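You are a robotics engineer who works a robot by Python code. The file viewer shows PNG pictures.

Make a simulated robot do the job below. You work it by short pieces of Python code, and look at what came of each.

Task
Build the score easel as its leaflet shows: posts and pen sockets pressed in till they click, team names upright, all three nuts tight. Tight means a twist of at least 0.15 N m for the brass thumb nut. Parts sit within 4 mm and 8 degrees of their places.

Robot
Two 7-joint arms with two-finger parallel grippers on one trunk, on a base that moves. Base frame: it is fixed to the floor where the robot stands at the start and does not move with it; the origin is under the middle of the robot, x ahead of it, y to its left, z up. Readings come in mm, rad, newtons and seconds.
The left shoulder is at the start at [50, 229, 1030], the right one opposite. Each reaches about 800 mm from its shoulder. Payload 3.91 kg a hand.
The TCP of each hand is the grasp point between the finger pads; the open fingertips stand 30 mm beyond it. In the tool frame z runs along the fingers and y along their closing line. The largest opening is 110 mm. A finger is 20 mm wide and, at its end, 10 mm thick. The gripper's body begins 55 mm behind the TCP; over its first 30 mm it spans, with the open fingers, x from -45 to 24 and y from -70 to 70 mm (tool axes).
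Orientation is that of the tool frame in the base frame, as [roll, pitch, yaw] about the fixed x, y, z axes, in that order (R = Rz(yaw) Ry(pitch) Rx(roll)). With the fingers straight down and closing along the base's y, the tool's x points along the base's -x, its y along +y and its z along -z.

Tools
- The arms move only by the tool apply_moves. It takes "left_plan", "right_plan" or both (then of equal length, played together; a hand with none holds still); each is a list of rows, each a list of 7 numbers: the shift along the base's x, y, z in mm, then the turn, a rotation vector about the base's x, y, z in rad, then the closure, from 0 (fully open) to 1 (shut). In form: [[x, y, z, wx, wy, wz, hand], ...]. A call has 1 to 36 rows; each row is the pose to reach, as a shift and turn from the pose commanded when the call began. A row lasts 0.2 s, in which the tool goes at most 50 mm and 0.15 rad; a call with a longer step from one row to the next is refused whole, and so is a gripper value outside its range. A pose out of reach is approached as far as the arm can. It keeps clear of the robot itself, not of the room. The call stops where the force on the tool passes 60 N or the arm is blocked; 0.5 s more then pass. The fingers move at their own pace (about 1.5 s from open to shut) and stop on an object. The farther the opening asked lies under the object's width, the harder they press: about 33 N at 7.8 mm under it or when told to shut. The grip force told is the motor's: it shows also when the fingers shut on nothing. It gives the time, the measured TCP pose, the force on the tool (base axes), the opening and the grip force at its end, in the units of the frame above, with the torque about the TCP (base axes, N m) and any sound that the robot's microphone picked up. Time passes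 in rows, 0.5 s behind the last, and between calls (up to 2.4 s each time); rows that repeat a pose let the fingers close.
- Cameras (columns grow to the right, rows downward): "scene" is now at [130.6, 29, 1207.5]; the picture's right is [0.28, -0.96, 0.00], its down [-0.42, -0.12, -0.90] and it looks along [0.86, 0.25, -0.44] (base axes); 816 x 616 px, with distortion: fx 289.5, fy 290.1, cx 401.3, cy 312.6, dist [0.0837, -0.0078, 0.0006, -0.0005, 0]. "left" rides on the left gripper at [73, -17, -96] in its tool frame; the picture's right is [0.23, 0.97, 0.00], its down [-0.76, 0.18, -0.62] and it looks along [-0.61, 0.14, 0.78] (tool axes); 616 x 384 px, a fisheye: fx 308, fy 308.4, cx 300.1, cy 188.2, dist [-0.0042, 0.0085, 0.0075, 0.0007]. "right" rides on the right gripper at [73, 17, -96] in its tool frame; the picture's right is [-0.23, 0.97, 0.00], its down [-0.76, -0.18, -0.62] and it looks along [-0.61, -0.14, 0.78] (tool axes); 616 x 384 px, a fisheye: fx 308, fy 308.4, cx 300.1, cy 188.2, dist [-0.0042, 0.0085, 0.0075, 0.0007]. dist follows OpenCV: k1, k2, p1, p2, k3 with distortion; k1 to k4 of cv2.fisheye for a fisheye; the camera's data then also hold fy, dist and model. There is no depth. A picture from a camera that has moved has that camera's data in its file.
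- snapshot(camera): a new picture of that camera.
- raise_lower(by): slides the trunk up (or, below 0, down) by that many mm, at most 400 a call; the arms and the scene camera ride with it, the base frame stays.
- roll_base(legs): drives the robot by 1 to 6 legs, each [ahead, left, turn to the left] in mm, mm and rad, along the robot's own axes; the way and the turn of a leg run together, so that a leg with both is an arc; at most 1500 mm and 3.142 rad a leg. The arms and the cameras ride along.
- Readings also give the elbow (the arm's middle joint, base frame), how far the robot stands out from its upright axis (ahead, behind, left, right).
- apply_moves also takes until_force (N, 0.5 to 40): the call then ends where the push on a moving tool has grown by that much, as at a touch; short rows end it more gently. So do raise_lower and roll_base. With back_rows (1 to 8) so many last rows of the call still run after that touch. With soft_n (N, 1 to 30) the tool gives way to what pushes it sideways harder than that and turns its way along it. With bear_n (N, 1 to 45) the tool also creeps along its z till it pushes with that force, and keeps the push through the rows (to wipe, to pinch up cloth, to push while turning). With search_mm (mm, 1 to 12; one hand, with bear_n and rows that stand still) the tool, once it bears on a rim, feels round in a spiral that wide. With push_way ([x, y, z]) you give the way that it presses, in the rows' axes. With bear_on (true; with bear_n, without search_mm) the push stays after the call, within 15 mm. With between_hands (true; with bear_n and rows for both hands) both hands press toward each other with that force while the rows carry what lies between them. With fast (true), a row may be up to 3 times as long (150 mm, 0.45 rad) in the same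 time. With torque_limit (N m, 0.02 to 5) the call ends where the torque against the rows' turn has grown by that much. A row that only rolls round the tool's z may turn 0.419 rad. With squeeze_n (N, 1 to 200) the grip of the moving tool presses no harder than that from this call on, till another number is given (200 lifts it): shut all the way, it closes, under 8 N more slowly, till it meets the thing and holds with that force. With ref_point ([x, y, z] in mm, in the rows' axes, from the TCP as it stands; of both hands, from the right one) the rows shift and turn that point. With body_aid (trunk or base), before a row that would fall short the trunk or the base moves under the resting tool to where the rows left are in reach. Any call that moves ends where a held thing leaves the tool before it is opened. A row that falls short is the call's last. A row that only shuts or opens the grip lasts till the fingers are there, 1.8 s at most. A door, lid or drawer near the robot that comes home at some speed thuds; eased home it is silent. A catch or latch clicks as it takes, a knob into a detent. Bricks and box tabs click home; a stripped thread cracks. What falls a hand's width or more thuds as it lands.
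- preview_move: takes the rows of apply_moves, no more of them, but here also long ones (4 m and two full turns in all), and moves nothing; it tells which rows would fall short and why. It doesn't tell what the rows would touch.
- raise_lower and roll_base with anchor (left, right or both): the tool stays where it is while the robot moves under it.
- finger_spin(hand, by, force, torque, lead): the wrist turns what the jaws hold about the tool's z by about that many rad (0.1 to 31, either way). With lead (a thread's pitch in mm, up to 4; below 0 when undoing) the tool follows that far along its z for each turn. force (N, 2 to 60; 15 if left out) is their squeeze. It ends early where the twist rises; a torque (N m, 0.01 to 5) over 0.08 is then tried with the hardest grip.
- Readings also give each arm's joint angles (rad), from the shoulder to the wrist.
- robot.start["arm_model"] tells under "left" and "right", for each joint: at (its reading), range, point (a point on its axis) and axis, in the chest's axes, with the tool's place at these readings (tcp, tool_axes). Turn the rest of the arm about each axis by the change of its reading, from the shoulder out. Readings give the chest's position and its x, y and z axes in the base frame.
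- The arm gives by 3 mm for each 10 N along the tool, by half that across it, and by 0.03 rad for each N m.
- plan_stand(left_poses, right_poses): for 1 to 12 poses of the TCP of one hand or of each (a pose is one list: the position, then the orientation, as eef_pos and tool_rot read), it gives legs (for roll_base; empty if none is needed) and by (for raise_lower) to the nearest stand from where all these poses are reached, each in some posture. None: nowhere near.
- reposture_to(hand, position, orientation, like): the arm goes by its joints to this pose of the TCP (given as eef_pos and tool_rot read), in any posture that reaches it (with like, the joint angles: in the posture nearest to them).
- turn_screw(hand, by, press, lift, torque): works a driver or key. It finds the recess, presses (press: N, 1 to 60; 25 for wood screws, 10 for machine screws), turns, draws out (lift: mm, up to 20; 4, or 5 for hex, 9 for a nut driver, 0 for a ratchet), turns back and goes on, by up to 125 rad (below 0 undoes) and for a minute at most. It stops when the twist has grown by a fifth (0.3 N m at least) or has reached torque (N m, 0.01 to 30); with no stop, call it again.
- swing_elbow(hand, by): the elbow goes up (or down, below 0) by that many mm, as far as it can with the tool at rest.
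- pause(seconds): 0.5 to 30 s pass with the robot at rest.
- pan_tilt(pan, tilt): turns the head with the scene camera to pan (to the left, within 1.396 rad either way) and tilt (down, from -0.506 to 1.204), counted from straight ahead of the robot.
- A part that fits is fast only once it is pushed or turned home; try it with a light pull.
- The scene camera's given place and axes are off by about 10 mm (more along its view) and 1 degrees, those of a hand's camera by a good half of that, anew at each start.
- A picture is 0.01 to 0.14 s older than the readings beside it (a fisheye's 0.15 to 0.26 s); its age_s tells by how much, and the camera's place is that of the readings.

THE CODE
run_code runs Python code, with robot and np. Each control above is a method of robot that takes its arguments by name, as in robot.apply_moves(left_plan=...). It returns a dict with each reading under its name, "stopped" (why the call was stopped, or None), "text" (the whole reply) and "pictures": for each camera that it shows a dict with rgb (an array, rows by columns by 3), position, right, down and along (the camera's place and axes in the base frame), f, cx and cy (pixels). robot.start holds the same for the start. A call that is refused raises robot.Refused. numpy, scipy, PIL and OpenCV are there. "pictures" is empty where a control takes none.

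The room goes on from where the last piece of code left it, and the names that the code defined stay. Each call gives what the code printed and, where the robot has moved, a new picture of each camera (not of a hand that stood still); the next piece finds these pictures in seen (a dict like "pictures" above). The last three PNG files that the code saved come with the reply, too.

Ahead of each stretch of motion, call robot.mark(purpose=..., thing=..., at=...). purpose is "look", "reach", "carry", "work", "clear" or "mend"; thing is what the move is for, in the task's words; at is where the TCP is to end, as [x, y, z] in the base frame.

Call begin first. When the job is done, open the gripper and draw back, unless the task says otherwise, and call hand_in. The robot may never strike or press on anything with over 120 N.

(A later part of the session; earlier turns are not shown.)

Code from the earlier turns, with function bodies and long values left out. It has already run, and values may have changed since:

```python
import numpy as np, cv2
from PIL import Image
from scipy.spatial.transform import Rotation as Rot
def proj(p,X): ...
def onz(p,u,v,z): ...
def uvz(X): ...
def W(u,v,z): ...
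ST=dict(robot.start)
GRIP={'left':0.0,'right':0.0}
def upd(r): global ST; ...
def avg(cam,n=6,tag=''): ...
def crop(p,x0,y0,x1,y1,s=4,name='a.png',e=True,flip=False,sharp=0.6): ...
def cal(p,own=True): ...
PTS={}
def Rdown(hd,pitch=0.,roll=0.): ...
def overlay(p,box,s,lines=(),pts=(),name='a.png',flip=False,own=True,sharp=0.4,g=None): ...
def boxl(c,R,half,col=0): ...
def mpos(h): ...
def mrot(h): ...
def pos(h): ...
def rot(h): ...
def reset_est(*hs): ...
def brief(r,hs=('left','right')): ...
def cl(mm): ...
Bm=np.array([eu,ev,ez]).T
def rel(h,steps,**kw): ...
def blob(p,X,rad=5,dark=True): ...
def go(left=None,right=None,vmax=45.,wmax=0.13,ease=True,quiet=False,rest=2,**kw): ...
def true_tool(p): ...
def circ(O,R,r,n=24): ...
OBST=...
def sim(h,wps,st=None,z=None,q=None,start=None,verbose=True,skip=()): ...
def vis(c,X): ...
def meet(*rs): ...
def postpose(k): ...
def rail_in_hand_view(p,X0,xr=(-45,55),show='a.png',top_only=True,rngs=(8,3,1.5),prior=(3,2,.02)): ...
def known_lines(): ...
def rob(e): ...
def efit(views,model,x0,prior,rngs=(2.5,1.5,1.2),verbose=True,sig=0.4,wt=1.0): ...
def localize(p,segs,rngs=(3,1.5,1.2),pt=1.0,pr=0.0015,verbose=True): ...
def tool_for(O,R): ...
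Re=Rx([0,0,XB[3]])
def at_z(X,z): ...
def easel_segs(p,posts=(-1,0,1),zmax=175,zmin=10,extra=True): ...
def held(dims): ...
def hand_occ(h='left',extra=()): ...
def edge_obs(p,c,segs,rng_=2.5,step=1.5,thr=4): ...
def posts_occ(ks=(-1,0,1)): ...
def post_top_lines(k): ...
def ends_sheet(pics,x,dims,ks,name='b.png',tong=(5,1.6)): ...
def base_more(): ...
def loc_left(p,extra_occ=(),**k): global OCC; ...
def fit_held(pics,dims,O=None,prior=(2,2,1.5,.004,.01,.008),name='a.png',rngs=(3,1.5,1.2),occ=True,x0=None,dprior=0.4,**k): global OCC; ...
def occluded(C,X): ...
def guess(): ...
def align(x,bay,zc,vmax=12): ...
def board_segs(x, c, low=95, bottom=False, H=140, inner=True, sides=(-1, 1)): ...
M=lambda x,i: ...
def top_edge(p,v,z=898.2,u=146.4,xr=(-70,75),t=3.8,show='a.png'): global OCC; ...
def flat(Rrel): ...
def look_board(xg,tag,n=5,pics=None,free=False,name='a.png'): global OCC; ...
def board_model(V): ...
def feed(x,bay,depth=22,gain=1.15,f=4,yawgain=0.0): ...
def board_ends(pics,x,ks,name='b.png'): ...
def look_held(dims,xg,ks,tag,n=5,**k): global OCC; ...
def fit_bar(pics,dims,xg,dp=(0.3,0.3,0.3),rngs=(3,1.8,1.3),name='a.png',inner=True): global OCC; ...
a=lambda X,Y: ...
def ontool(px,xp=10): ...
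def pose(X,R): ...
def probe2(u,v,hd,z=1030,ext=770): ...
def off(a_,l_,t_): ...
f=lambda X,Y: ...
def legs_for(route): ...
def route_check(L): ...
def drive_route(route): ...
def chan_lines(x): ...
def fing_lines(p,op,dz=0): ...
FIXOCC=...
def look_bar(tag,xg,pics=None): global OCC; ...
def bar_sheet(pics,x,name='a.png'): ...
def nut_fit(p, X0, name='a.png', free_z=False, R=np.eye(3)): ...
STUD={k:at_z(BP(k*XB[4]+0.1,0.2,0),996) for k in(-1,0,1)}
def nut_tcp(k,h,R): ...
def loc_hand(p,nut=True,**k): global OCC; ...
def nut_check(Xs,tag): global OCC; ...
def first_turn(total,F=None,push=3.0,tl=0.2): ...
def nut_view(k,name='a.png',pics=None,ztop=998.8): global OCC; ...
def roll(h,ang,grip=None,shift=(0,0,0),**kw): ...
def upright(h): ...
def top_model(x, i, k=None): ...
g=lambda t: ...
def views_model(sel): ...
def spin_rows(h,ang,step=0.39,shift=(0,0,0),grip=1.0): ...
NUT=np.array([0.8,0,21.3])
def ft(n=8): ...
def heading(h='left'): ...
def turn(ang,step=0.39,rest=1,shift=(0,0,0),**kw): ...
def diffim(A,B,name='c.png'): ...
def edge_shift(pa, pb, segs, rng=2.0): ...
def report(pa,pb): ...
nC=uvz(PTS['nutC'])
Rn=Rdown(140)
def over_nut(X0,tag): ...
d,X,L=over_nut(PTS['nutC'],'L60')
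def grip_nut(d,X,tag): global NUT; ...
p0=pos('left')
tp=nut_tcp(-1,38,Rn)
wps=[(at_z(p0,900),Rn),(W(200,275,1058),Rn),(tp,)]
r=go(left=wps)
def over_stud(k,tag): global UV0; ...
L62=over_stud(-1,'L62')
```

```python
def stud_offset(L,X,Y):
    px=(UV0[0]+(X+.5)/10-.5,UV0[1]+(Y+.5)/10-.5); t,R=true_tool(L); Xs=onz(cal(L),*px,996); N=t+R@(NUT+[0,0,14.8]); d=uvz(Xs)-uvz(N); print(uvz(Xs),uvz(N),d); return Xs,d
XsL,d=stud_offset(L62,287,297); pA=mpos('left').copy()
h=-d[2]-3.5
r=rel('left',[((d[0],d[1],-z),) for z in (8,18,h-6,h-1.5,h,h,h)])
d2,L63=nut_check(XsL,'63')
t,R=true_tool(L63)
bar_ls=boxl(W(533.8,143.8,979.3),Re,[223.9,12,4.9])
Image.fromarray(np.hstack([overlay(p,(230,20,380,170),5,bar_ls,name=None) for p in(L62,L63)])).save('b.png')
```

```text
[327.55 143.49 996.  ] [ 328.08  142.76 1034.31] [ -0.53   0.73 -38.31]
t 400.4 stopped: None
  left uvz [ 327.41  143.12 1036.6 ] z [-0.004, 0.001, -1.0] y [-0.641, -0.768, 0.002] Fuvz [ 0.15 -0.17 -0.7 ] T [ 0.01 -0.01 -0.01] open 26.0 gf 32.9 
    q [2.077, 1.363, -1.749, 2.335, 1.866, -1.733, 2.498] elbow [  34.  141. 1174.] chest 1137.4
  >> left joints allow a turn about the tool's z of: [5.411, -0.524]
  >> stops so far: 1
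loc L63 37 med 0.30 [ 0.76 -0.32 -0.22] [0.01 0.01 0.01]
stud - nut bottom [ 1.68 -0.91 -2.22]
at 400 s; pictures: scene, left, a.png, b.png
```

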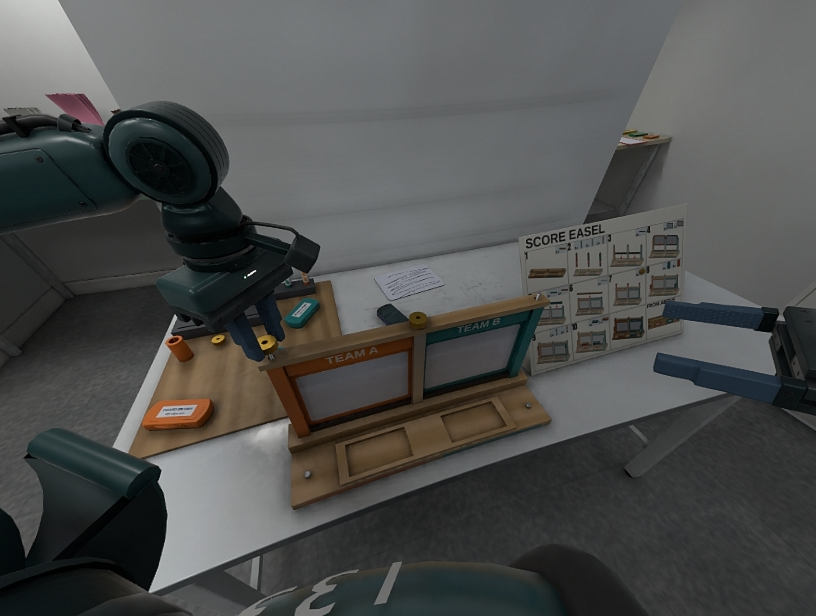

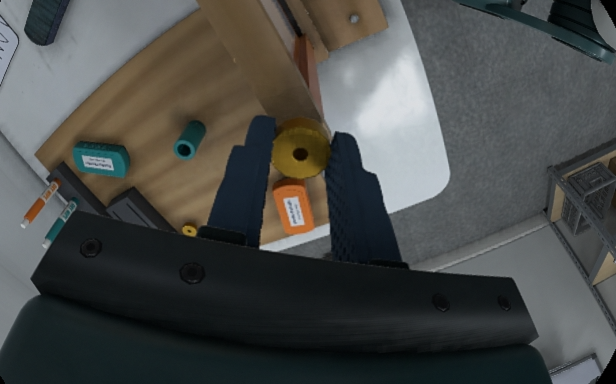

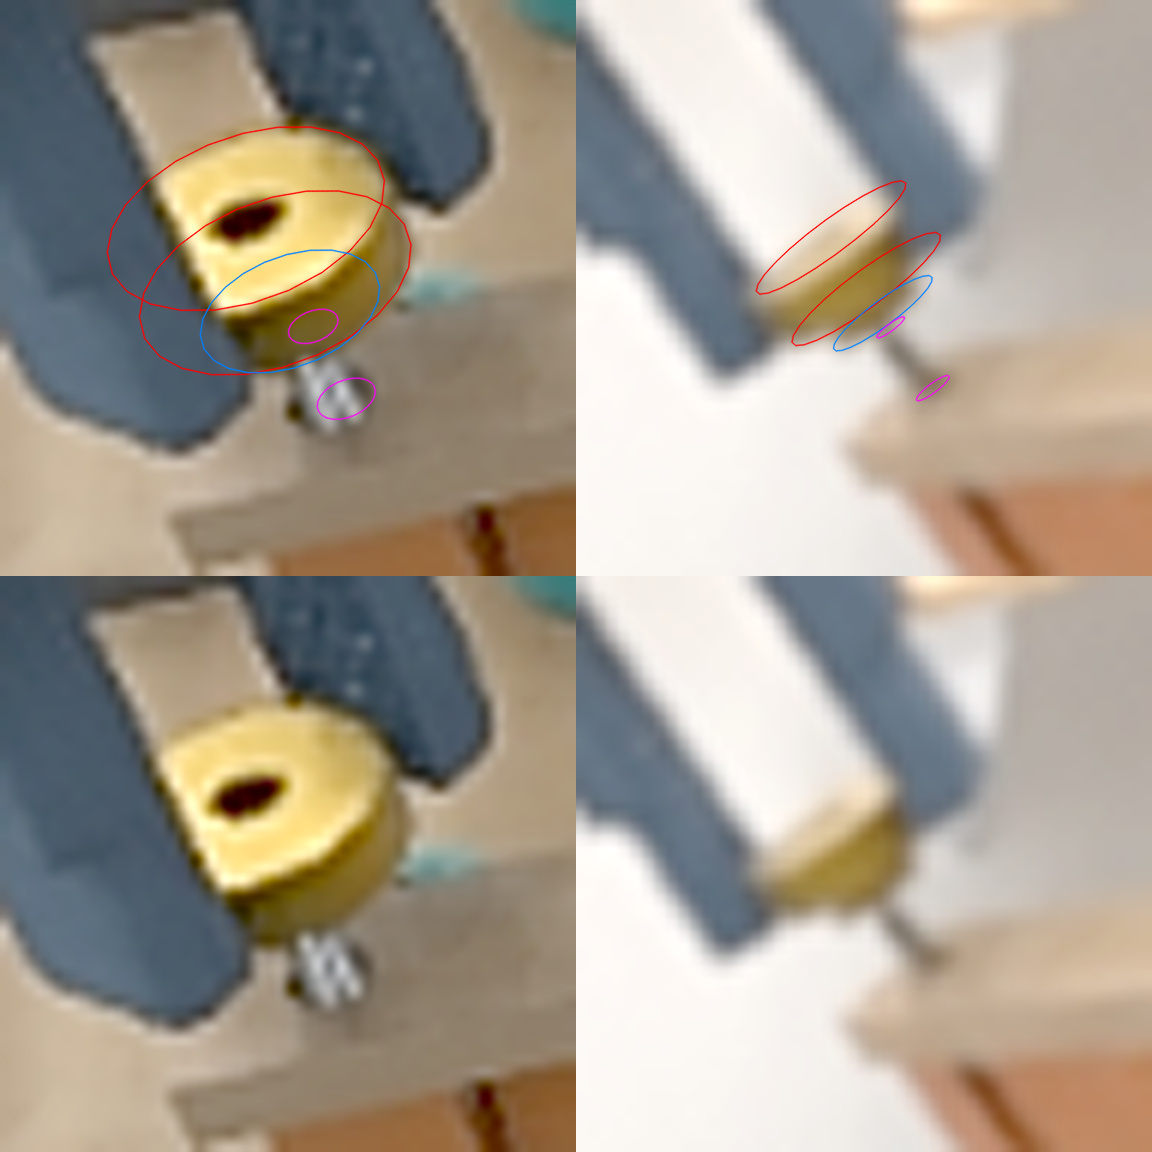

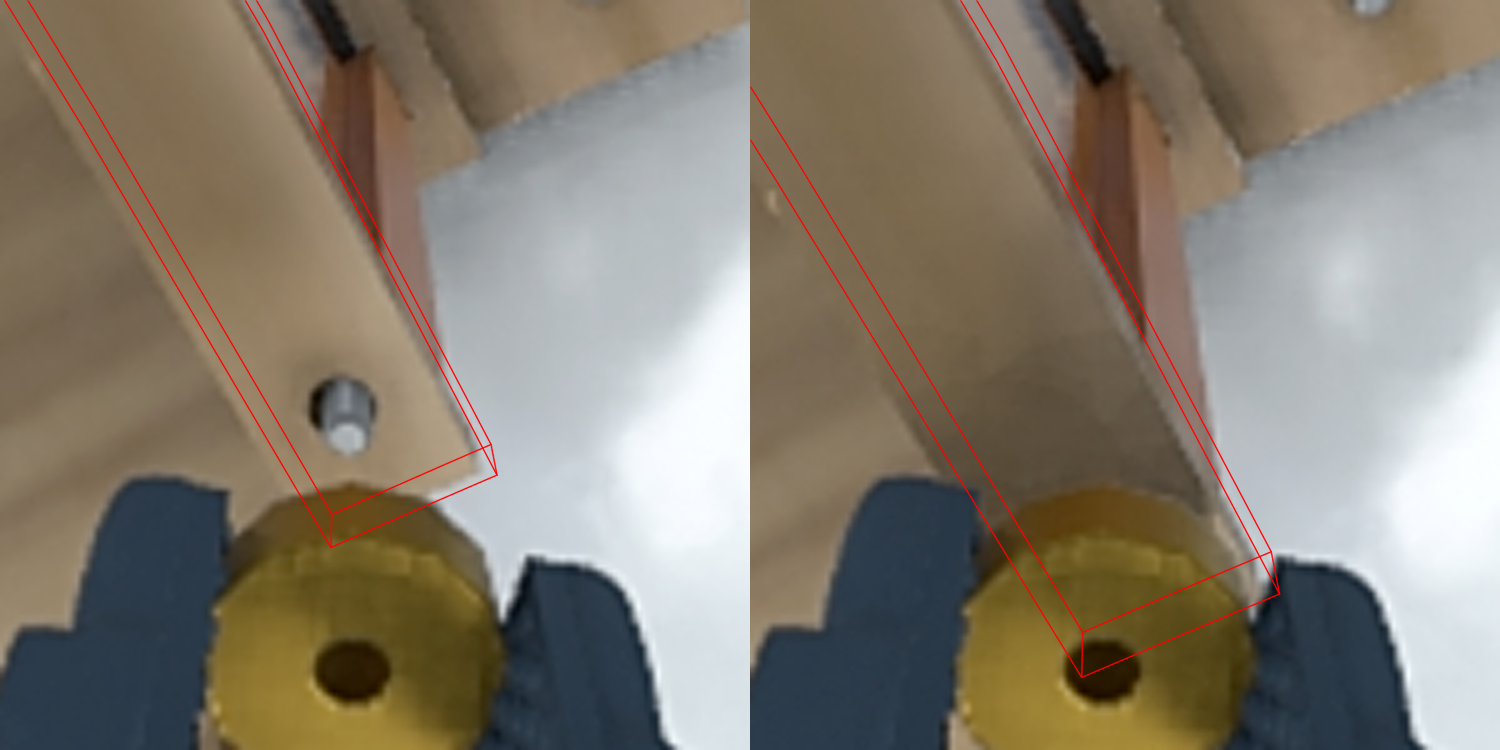

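```python
z0=mpos('left')[2]
r=rel('left',[((0.5,-0.7,-z),) for z in (0.3,1.5,2.7,4,5.5,7,8.5,10,11,12,13,14)],until_force=4)
print('down',z0-mpos('left')[2]); d2,L64=nut_check(XsL,'64')
```

```text
t 402.2 stopped: stopped in row 6 (left hand): the force on the tool changed by as much as was asked; the commanded pose now lies on the row's line, as far along as the tool got
  left uvz [ 327.    141.56 1032.5 ] z [-0.004, 0.001, -1.0] y [-0.641, -0.768, 0.002] Fuvz [-0.88  0.59 -0.2 ] T [ 0.05  0.03 -0.02] open 26.0 gf 32.7 
    q [2.068, 1.365, -1.751, 2.342, 1.857, -1.724, 2.503] elbow [  37.  140. 1173.] chest 1137.3
  >> left joints allow a turn about the tool's z of: [5.411, -0.524]
  >> stops so far: 1
  >> stopped in row 6 (left hand): the force on the tool changed by as much as was asked; the commanded pose now lies on the row's line, as far along as the tool got
down 4.099999999999909
loc L64 37 med 0.32 [ 0.54 -0.23 -0.16] [0.01 0.   0.01]
stud - nut bottom [2.55 0.95 1.04]
at 402 s; pictures: scene, left, a.png
```

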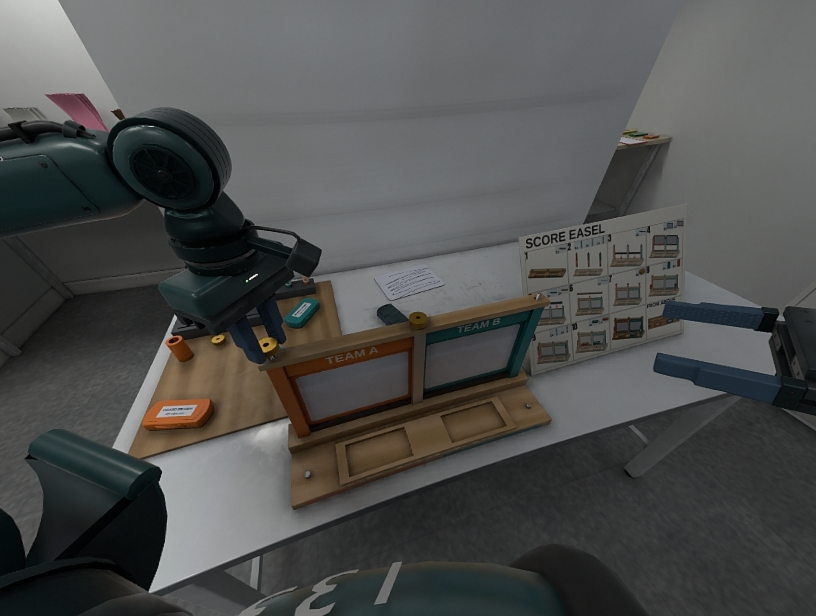

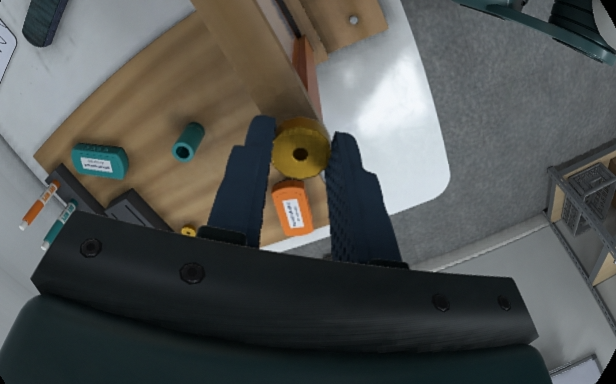

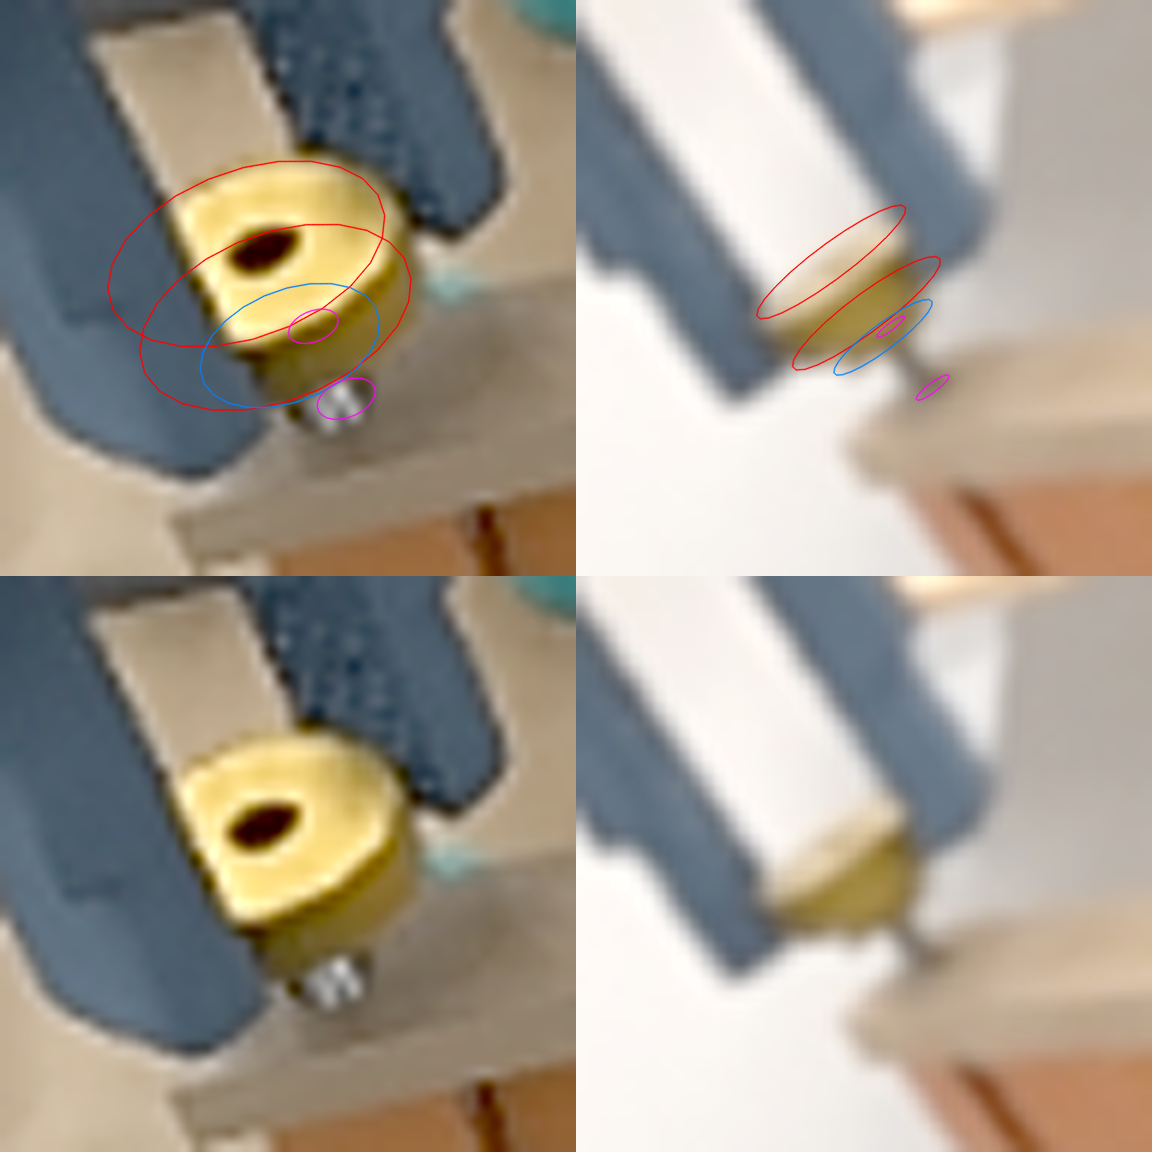

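```python
S,R_=g('S64'),g('R64')
def cpx(p,X,Y,Xs,x_off=0):
    uv=proj(cal(p),Xs+[0,0,5]).astype(int); return (uv[0]-24+(X-x_off+.5)/12-.5,uv[1]-24+(Y+.5)/12-.5)
hole=blob(S,onz(cal(S),*cpx(S,265,251,XsL),1010),4)
for z in(1009.5,1010.5,1011.5): print(z,'nut hole',uvz(onz(cal(S),*hole,z)))
S0=g('S57'); nut_view(-1,'a.png',pics=(S0,g('R57')))
# stud tip in the clear picture taken on the way in
OCC=hand_occ('right')[:3]+FIXOCC; OCC=[]
crop(S0,258,340,282,364,30,'b.png',sharp=0.2)
t,R=true_tool(L64); print(uvz(mpos('left')),uvz(mpos('left')+mrot('left')@NUT))
```

```text
1009.5 nut hole [ 325.97  141.88 1009.5 ]
1010.5 nut hole [ 326.32  140.78 1010.5 ]
1011.5 nut hole [ 326.67  139.69 1011.5 ]
[ 327.    141.56 1032.5 ] [ 325.4   142.97 1009.18]
at 402 s; pictures: a.png, b.png
```

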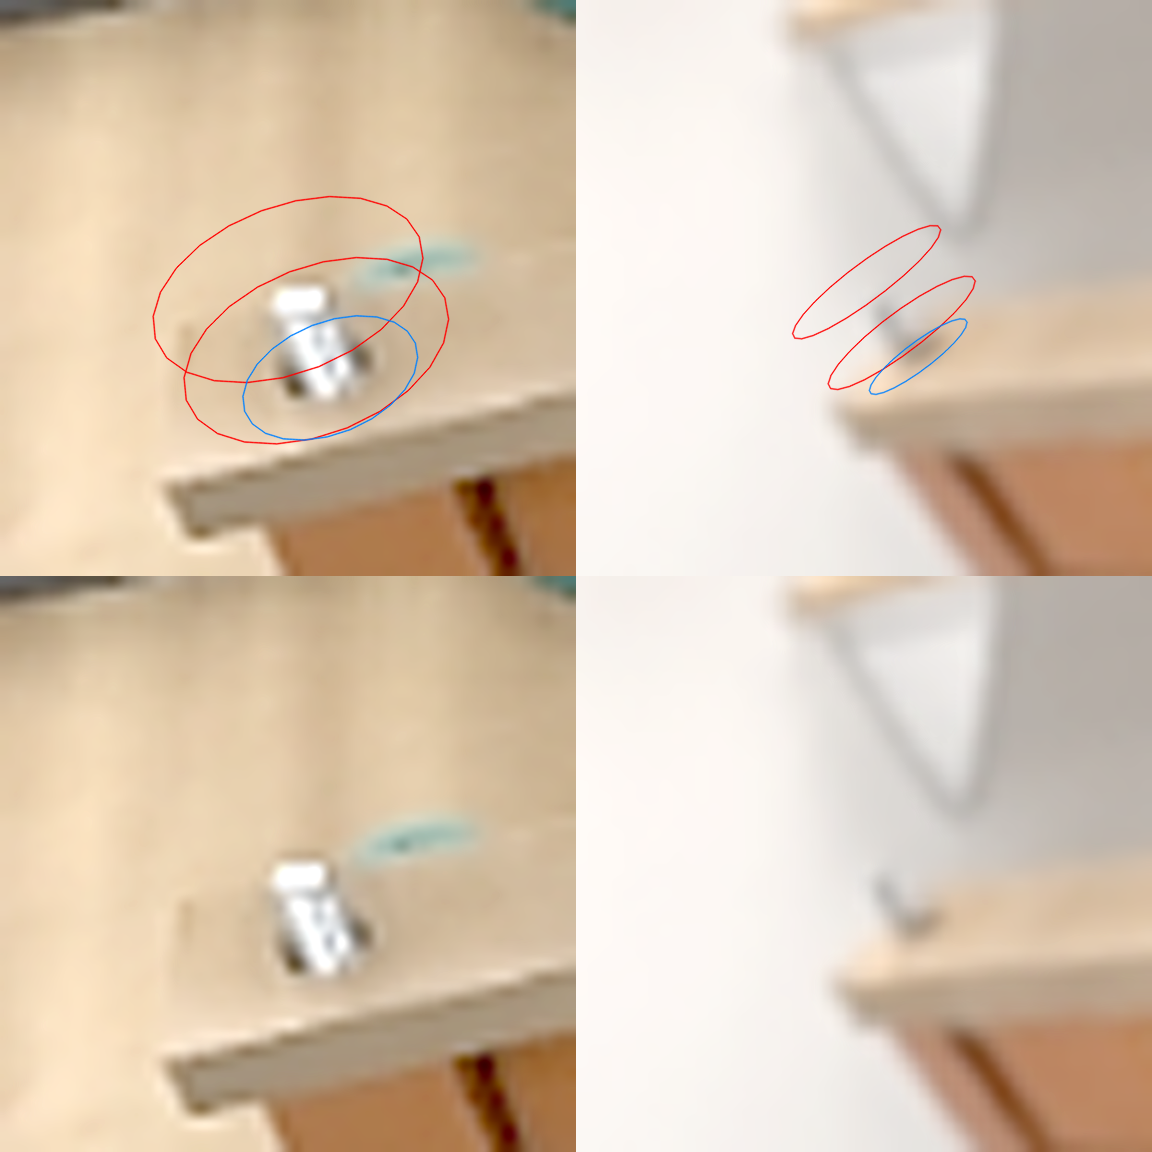

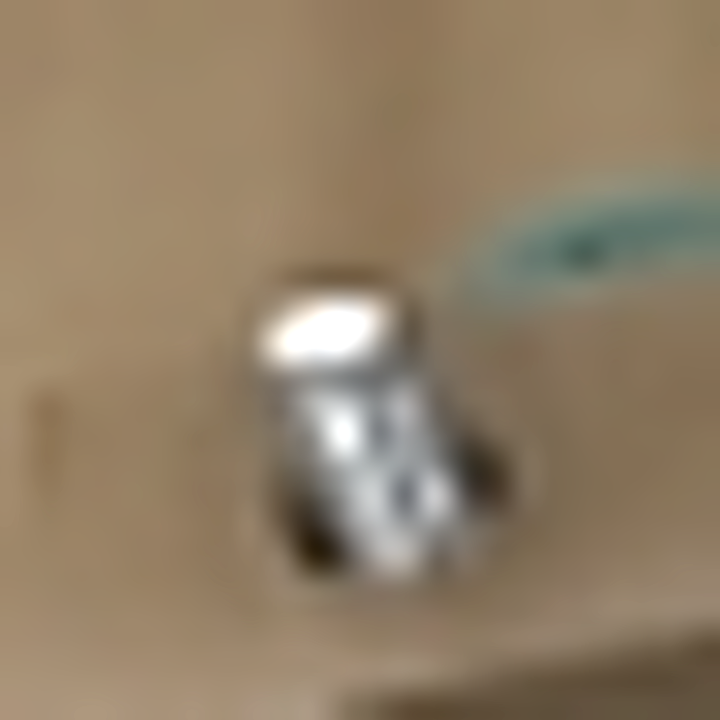

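```python
print('stud',uvz(onz(cal(S0),268.45,350.5,996)))
z0=mpos('left')[2]
r=rel('left',[((-0.2,1.1,-z),) for z in (0,0.7,1.7,3,4.5,6,7,8,9,10,11)],until_force=4)
print('down',z0-mpos('left')[2]); d2,L64=nut_check(XsL,'65')
```

```text
stud [326.29 143.52 996.  ]
t 404.5 stopped: stopped in row 9 (left hand): the force on the tool changed by as much as was asked; the commanded pose now lies on the row's line, as far along as the tool got
  left uvz [ 326.61  140.73 1026.  ] z [-0.002, 0.002, -1.0] y [-0.641, -0.768, -0.001] Fuvz [ 1.09  0.19 -2.1 ] T [ 0.01 -0.03 -0.02] open 26.0 gf 33.1 
    q [2.051, 1.374, -1.759, 2.349, 1.836, -1.71, 2.498] elbow [  30.  137. 1174.] chest 1137.4
  >> left joints allow a turn about the tool's z of: [5.411, -0.524]
  >> stops so far: 1
  >> stopped in row 9 (left hand): the force on the tool changed by as much as was asked; the commanded pose now lies on the row's line, as far along as the tool got
down 6.5
loc L65 39 med 0.29 [ 1.08 -0.46 -0.32] [0.01 0.02 0.01]
stud - nut bottom [1.99 0.28 8.39]
at 404 s; pictures: scene, left, a.png
```

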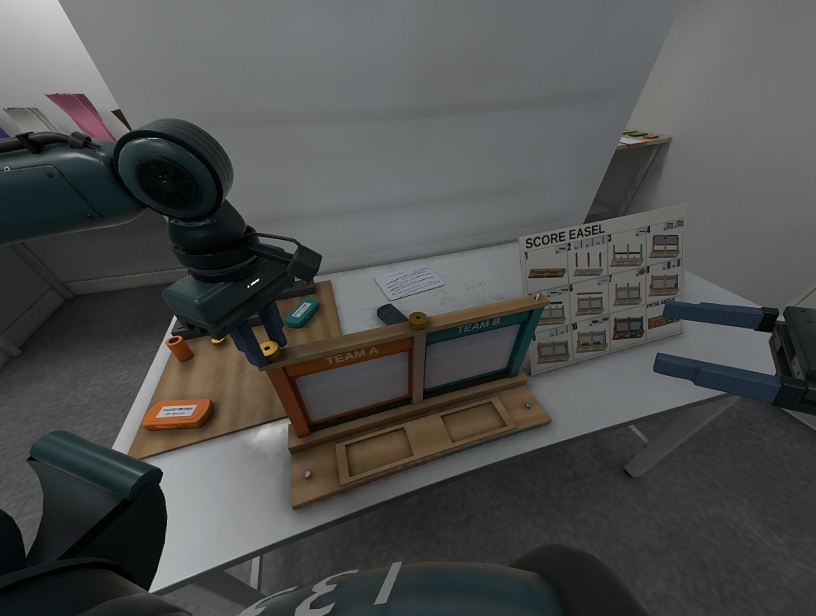

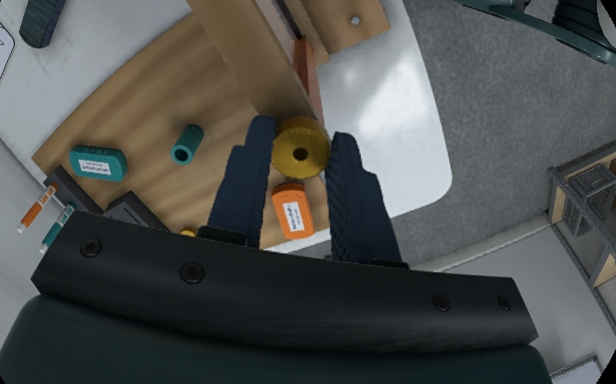

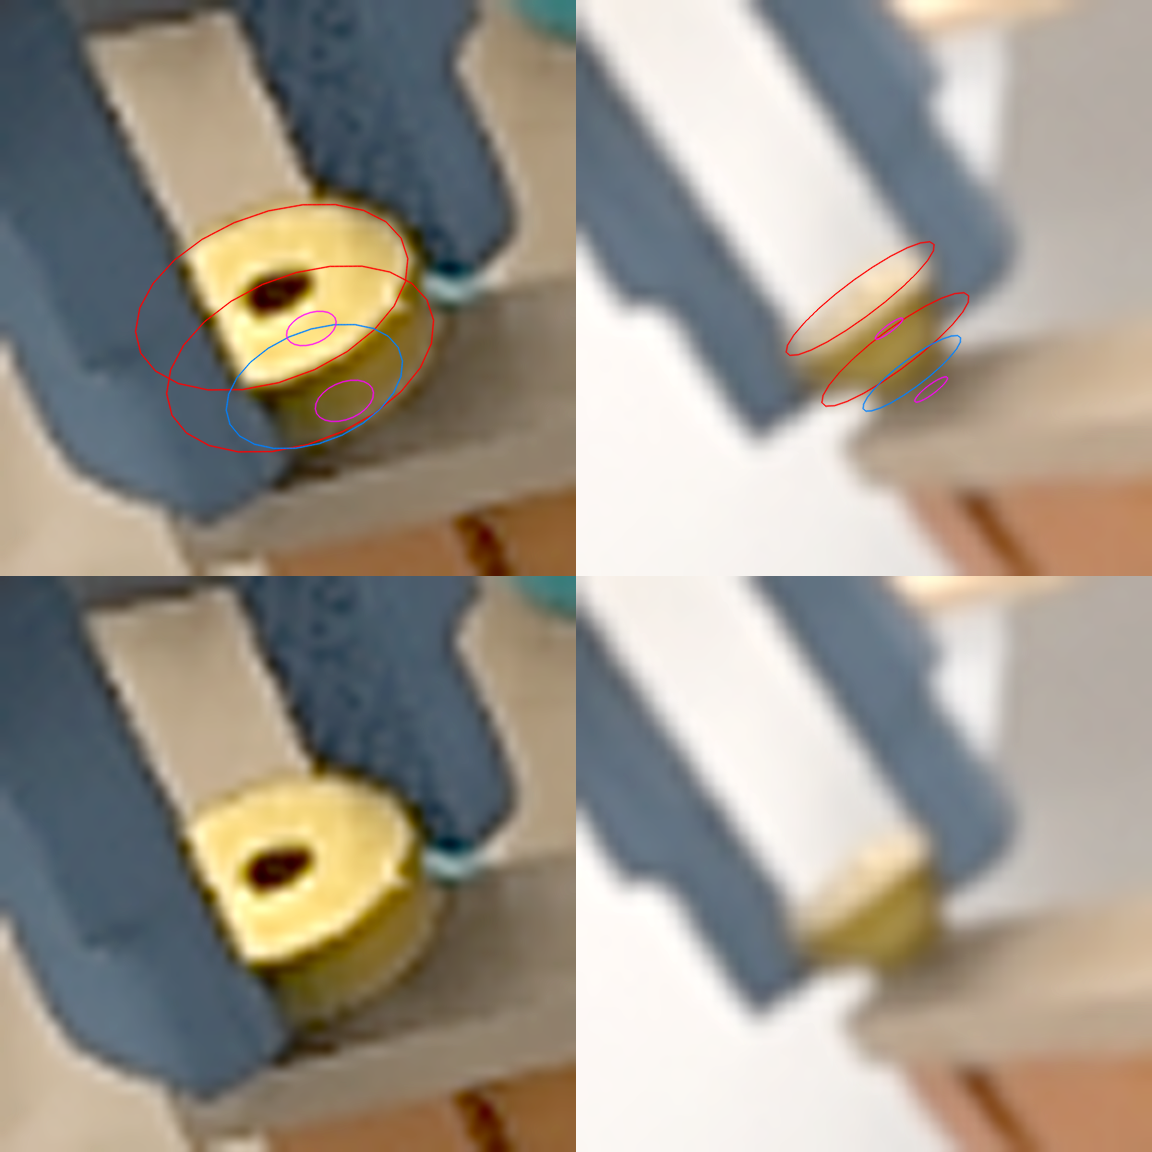

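```python
R0=rot('left'); p0=pos('left')
Rz=lambda a:Rot.from_rotvec([0,0,a]).as_matrix()
sim('left',[(p0,Rz(-a)@R0) for a in (1.25,2.5,3.75,5.0)])
print(robot.preview_move(left_plan=spin_rows('left',5.0))['text'])
```

```text
at [ 327.  141. 1026.] q [ 2.02  1.38 -1.73  2.36  1.83 -1.71  1.25] elbow [  29.  137. 1168.] err 0.000
  at [ 327.  141. 1026.] q [ 1.99  1.38 -1.7   2.35  1.83 -1.72 -0.  ] elbow [  29.  137. 1167.] err 0.000
  at [ 327.  141. 1026.] q [ 1.96  1.38 -1.67  2.35  1.83 -1.72 -1.25] elbow [  30.  138. 1165.] err 0.000
  at [ 327.  141. 1026.] q [ 1.93  1.38 -1.63  2.35  1.83 -1.73 -2.5 ] elbow [  31.  139. 1164.] err 0.000
  margin (np.float64(0.16), 4) maxerr 0.000 {}
every row is in reach
at 404 s; pictures: scene
```

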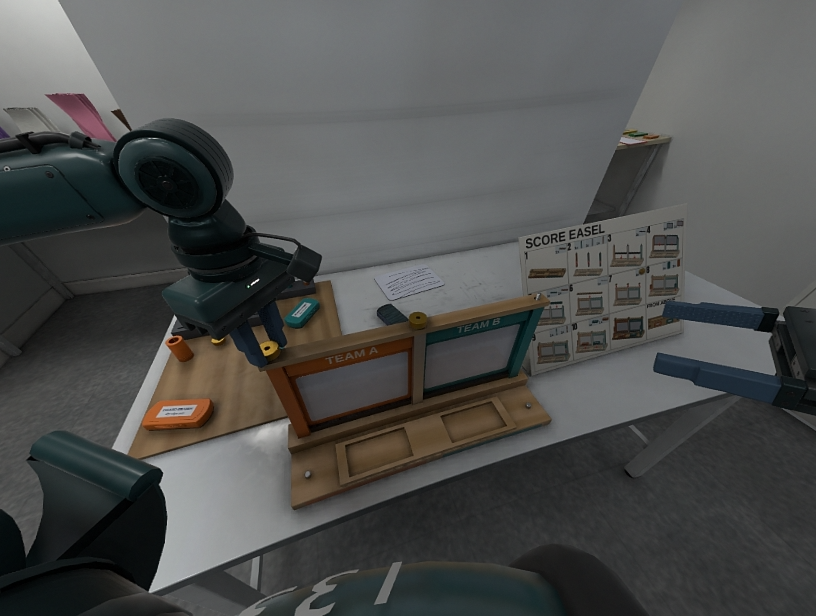

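```python
robot.mark(purpose='work',thing='brass thumb nut',at=[float(a) for a in nut_tcp(-1,-12,Rn)])
TOT=0.0
r=first_turn(5.0,tl=0.12)
if r is None:
    rows=spin_rows('left',5.0,0.145); r=upd(robot.apply_moves(left_plan=rows,ref_point=[float(v) for v in rot('left')@np.r_[NUT[:2],0]],bear_n=3,torque_limit=0.12)); reset_est('left'); brief(r,('left',))
TOT+=5.0
```

```text
t 407.8 stopped: None
  left uvz [ 325.23  143.15 1025.8 ] z [-0.001, -0.004, -1.0] y [0.551, -0.834, 0.003] Fuvz [ 0.15 -1.72  2.6 ] T [-0.05  0.02  0.02] open 26.0 gf 33.0 
    q [1.679, 1.375, -1.368, 2.34, 1.81, -1.775, -2.498] elbow [  33.  143. 1151.] chest 1137.4
  >> left joints allow a turn about the tool's z of: [0.524, -5.411]
  >> stops so far: 1
at 408 s; pictures: scene, left
```

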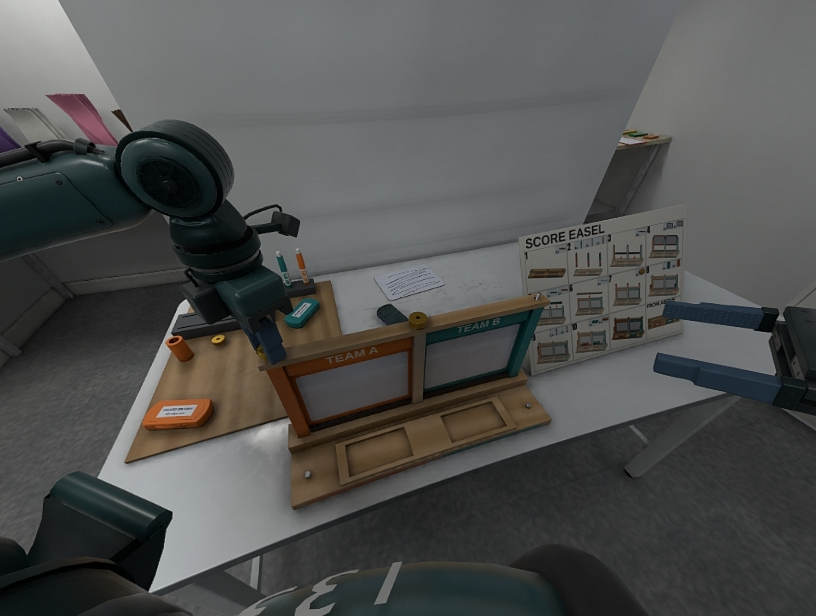

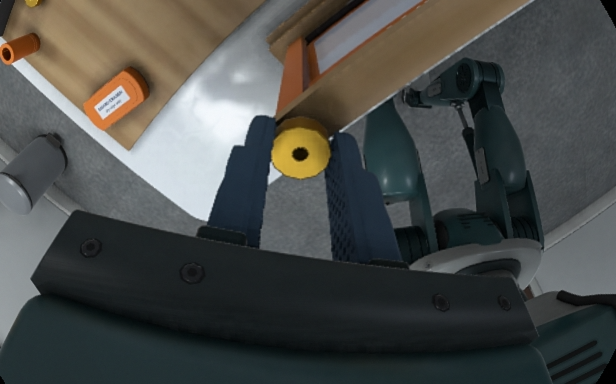

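```python
def wind_back(ang,shift=(0,0,0),op=37):
    g_=cl(op); sh=[float(v) for v in Bm@np.array(shift,float)]; n=int(np.ceil(ang/0.4))
    rows=[[0,0,0,0,0,0,g_]]+([sh+[0,0,0,g_]] if np.any(shift) else [])+[sh+[0,0,ang*(i+1)/n,g_] for i in range(n)]
    r=upd(robot.apply_moves(left_plan=rows+[rows[-1]])); GRIP['left']=g_; reset_est('left'); brief(r,('left',)); return r
def nut_in_tool(ztop,tag='Lx',name='a.png'):
    # fit the nut's top rim in the hand picture; height from the readings
    L=avg('left',4,tag); t,R=true_tool(L); zt=0.5*(t[2]+mpos('left')[2])-ztop
    M=lambda x,i:[[a,b] for C in [circ(t+R@[x[0],x[1],x[2]],R,x[3],24)] for a,b in zip(C[:-1],C[1:])]+[[a,b] for C in [circ(t+R@[x[0],x[1],x[2]],R,3.35,12)] for a,b in zip(C[:-1],C[1:])]
    uv=blob(L,t+R@[0,0,zt],9); X=R.T@(onz(cal(L),*uv,t[2]-zt)-t)
    x=efit([(L,cal(L))],M,[X[0],X[1],zt,13.4],[2,2,0.3,0.3],rngs=(4,2.5),verbose=False); print('nut in tool',x)
    overlay(L,(250,100,350,200),7,M(x,0)+[(circ(t+R@[0,0,zt],R,1),1)],name=name); return x
sh=Bm.T@(mrot('left')@np.r_[NUT[:2],0])+[0,-0.4,-1.5]; print(sh)
r=wind_back(5.0,sh); xn=nut_in_tool(1002.2)
```

```text
[-1.76 -1.45 -1.49]
t 411.5 stopped: None
  left uvz [ 324.86  143.78 1023.7 ] z [0.006, -0.003, -1.0] y [-0.637, -0.771, -0.002] Fuvz [-0.14 -0.24  0.3 ] T [0.03 0.01 0.03] open 37.2 gf 0.1 
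    q [1.798, 1.389, -1.497, 2.349, 1.812, -1.745, 2.499] elbow [  28.  139. 1157.] chest 1137.3
  >> left joints allow a turn about the tool's z of: [5.411, -0.524]
  >> stops so far: 1
nut in tool [ 0.07  0.09 21.06 13.61]
at 412 s; pictures: scene, left, a.png
```

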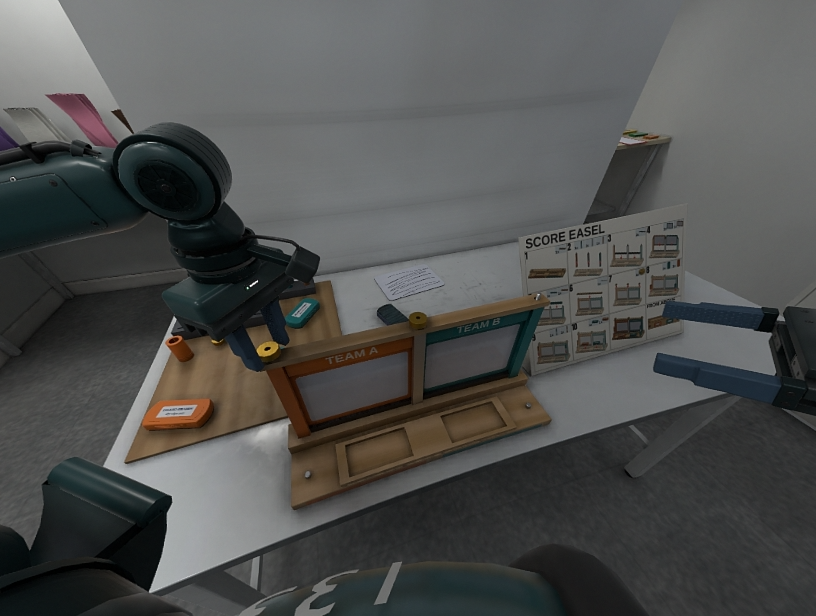

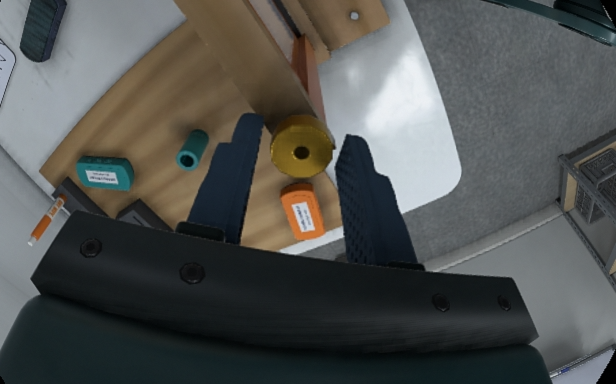

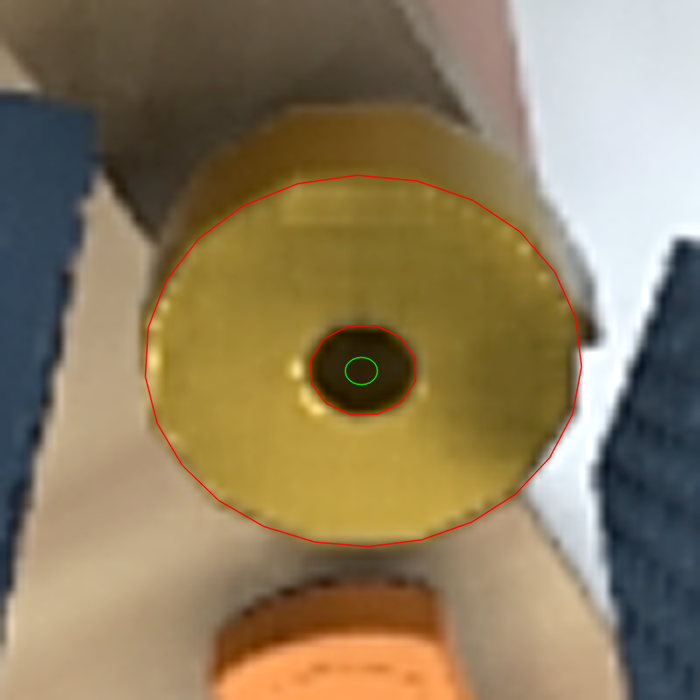

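```python
def stroke(ang,step=0.39,tl=0.12,close=True):
    global TOT
    if close: rel('left',[((0,0,0),None,1.0)],quiet=True)
    h0=heading(); q7=ST['left_joint angles'][6]; n=int(np.ceil(ang/step))
    rows=[[0,0,float(-ang/(2*np.pi)*(i+1)/n),0,0,float(-ang*(i+1)/n),1.0] for i in range(n)]
    r=upd(robot.apply_moves(left_plan=rows+[rows[-1]],**({'torque_limit':tl} if tl else {}))); reset_est('left'); brief(r,('left',))
    dq=q7-r['left_joint angles'][6]; d=(h0-heading()-dq+np.pi)%(2*np.pi)-np.pi+dq; TOT+=d; print('turned %.2f total %.2f'%(d,TOT)); return r
NUT=np.array([0,0,21.0])
for i in range(3):
    r=stroke(5.0)
    if r['stopped'] or 'heard' in r['text']: break
    r=wind_back(5.0)
xn=nut_in_tool(999.8)
```

```text
t 415.3 stopped: None
  left uvz [ 324.66  142.59 1022.3 ] z [-0.001, -0.004, -1.0] y [0.556, -0.831, 0.003] Fuvz [1.28 0.24 0.1 ] T [ 0.05 -0.05  0.05] open 26.0 gf 32.4 
    q [1.707, 1.386, -1.403, 2.353, 1.806, -1.765, -2.492] elbow [  29.  142. 1151.] chest 1137.0
  >> left joints allow a turn about the tool's z of: [0.524, -5.411]
  >> stops so far: 1
turned 5.00 total 10.00
t 418.8 stopped: None
  left uvz [ 323.87  141.65 1022.2 ] z [0.002, -0.002, -1.0] y [-0.641, -0.768, 0.001] Fuvz [ 0.04  0.22 -0.3 ] T [-0.01  0.01 -0.01] open 36.9 gf 0.2 
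    q [1.78, 1.391, -1.484, 2.354, 1.81, -1.749, 2.501] elbow [  28.  137. 1155.] chest 1137.1
  >> left joints allow a turn about the tool's z of: [5.411, -0.524]
  >> stops so far: 1
t 422.7 stopped: None
  left uvz [ 325.45  141.97 1021.6 ] z [-0.001, -0.001, -1.0] y [0.55, -0.835, 0.001] Fuvz [ 1.69 -0.89  2.  ] T [-0.04  0.06  0.06] open 25.8 gf 32.6 
    q [1.655, 1.384, -1.36, 2.354, 1.792, -1.768, -2.498] elbow [  30.  139. 1150.] chest 1139.3
  >> left joints allow a turn about the tool's z of: [0.524, -5.411]
  >> stops so far: 1
turned 5.01 total 15.01
t 426.4 stopped: None
  left uvz [ 324.47  143.67 1021.4 ] z [-0.002, -0.003, -1.0] y [-0.64, -0.769, 0.004] Fuvz [0.75 0.3  0.1 ] T [0.01 0.01 0.01] open 36.9 gf 0.0 
    q [1.752, 1.391, -1.456, 2.351, 1.805, -1.756, 2.498] elbow [  28.  141. 1152.] chest 1136.4
  >> left joints allow a turn about the tool's z of: [5.411, -0.524]
  >> stops so far: 1
t 429.9 stopped: None
  left uvz [ 324.66  141.03 1020.5 ] z [-0.002, -0.003, -1.0] y [0.555, -0.832, 0.002] Fuvz [-0.91 -2.42  0.1 ] T [-0.03  0.   -0.02] open 25.9 gf 32.3 
    q [1.658, 1.388, -1.363, 2.356, 1.796, -1.766, -2.496] elbow [  32.  141. 1147.] chest 1138.0
  >> left joints allow a turn about the tool's z of: [0.524, -5.411]
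  >> stops so far: 1
turned 5.00 total 20.01
t 433.5 stopped: None
  left uvz [ 325.12  142.81 1021.3 ] z [-0.003, -0.001, -1.0] y [-0.64, -0.769, 0.003] Fuvz [-0.07 -0.12  0.1 ] T [ 0.01 -0.02  0.01] open 36.9 gf 0.1 
    q [1.806, 1.386, -1.518, 2.353, 1.806, -1.744, 2.501] elbow [  33.  138. 1158.] chest 1137.5
  >> left joints allow a turn about the tool's z of: [5.411, -0.524]
  >> stops so far: 1
nut in tool [-0.66 -0.07 21.04 13.65]
at 434 s; pictures: scene, a.png
```

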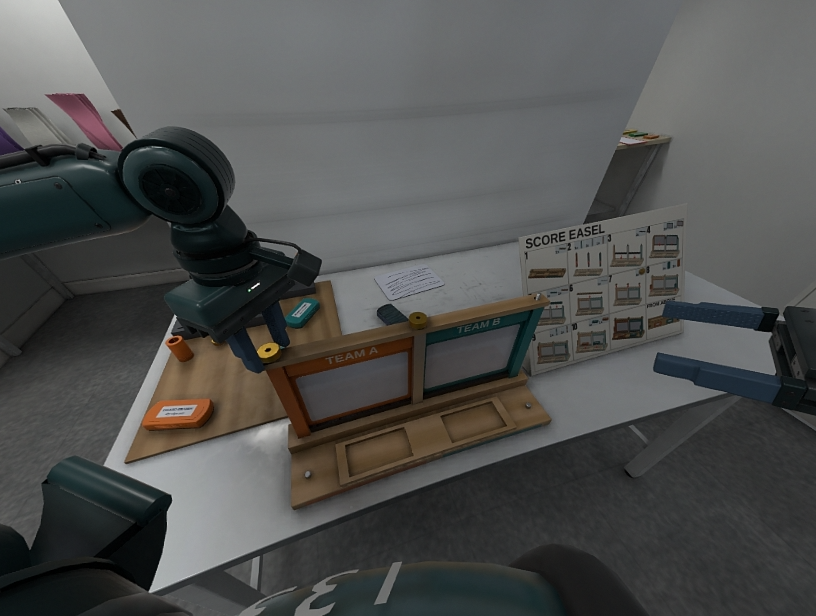

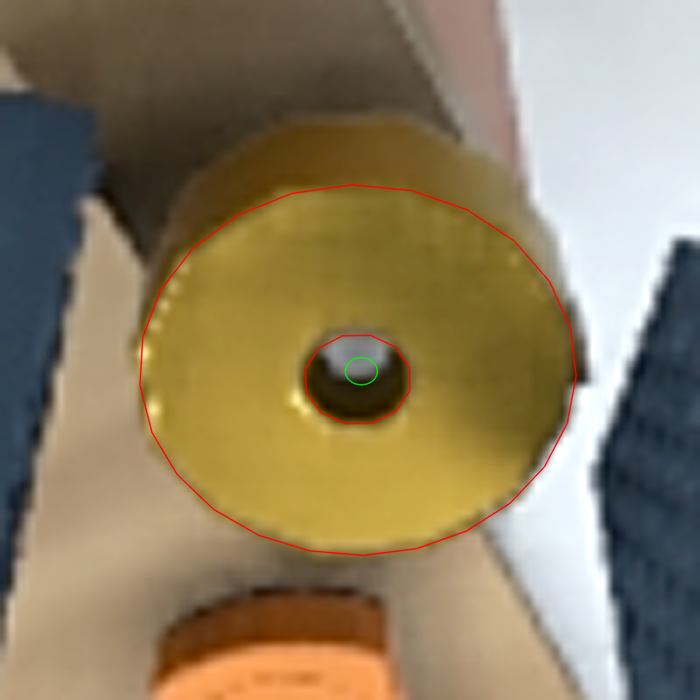

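```python
def stroke2(angs,tl=0.1,close=True,off=None,**kw):
    global TOT
    if close: rel('left',[((0,0,0),None,1.0)],quiet=True)
    h0=heading(); q7=ST['left_joint angles'][6]
    rows=[[0,0,float(-a_/(2*np.pi)),0,0,float(-a_),1.0] for a_ in angs]
    if tl: kw['torque_limit']=tl
    if off is not None: kw['ref_point']=[float(v) for v in rot('left')@np.r_[off[:2],0]]
    r=upd(robot.apply_moves(left_plan=rows,**kw)); reset_est('left'); brief(r,('left',))
    dq=q7-r['left_joint angles'][6]; d=(h0-heading()-dq+np.pi)%(2*np.pi)-np.pi+dq; TOT+=d; print('turned %.3f total %.3f heading %.1f'%(d,TOT,np.degrees(heading()))); return r
r=stroke2(np.r_[np.linspace(0.25,3.5,14),3.5+0.08*np.arange(1,23)],off=[-0.5,0])
```

```text
t 442.6 stopped: stopped in row 36 (left hand): the torque grew by the amount asked; the commanded pose is now the measured one
  left uvz [ 325.93  143.65 1020.1 ] z [0.005, -0.003, -1.0] y [0.418, -0.909, 0.005] Fuvz [ 0.05 -1.75  0.2 ] T [ 0.03 -0.03 -0.08] open 25.7 gf 32.3 
    q [1.63, 1.386, -1.335, 2.354, 1.792, -1.768, -2.651] elbow [  30.  143. 1148.] chest 1137.8
  >> left joints allow a turn about the tool's z of: [0.349, -5.585]
  >> stops so far: 1
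  >> stopped in row 36 (left hand): the torque grew by the amount asked; the commanded pose is now the measured one
turned 5.158 total 25.166 heading -155.3
at 443 s; pictures: scene, left
```

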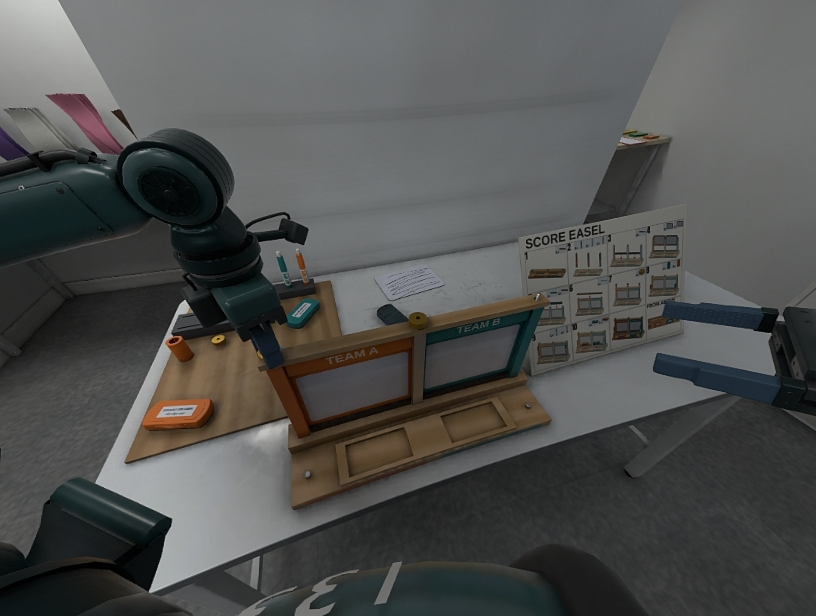

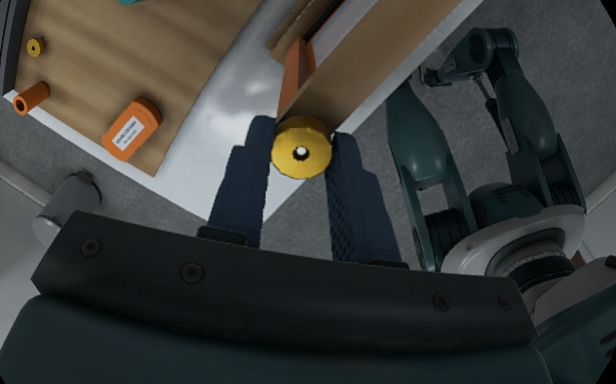

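```python
r=stroke2([0.05,0.1,0.15,0.15,0.15],tl=None,close=False)
```

```text
t 443.6 stopped: None
  left uvz [ 325.9   143.75 1020.1 ] z [0.004, -0.005, -1.0] y [0.294, -0.956, 0.006] Fuvz [-0.24 -1.41 -0.5 ] T [0.05 0.   0.14] open 25.7 gf 33.4 
    q [1.621, 1.384, -1.325, 2.353, 1.791, -1.77, -2.786] elbow [  28.  139. 1146.] chest 1137.8
  >> left joints allow a turn about the tool's z of: [0.175, -5.76]
  >> stops so far: 1
turned 0.132 total 25.298 heading -162.9
at 444 s; pictures: scene, left
```

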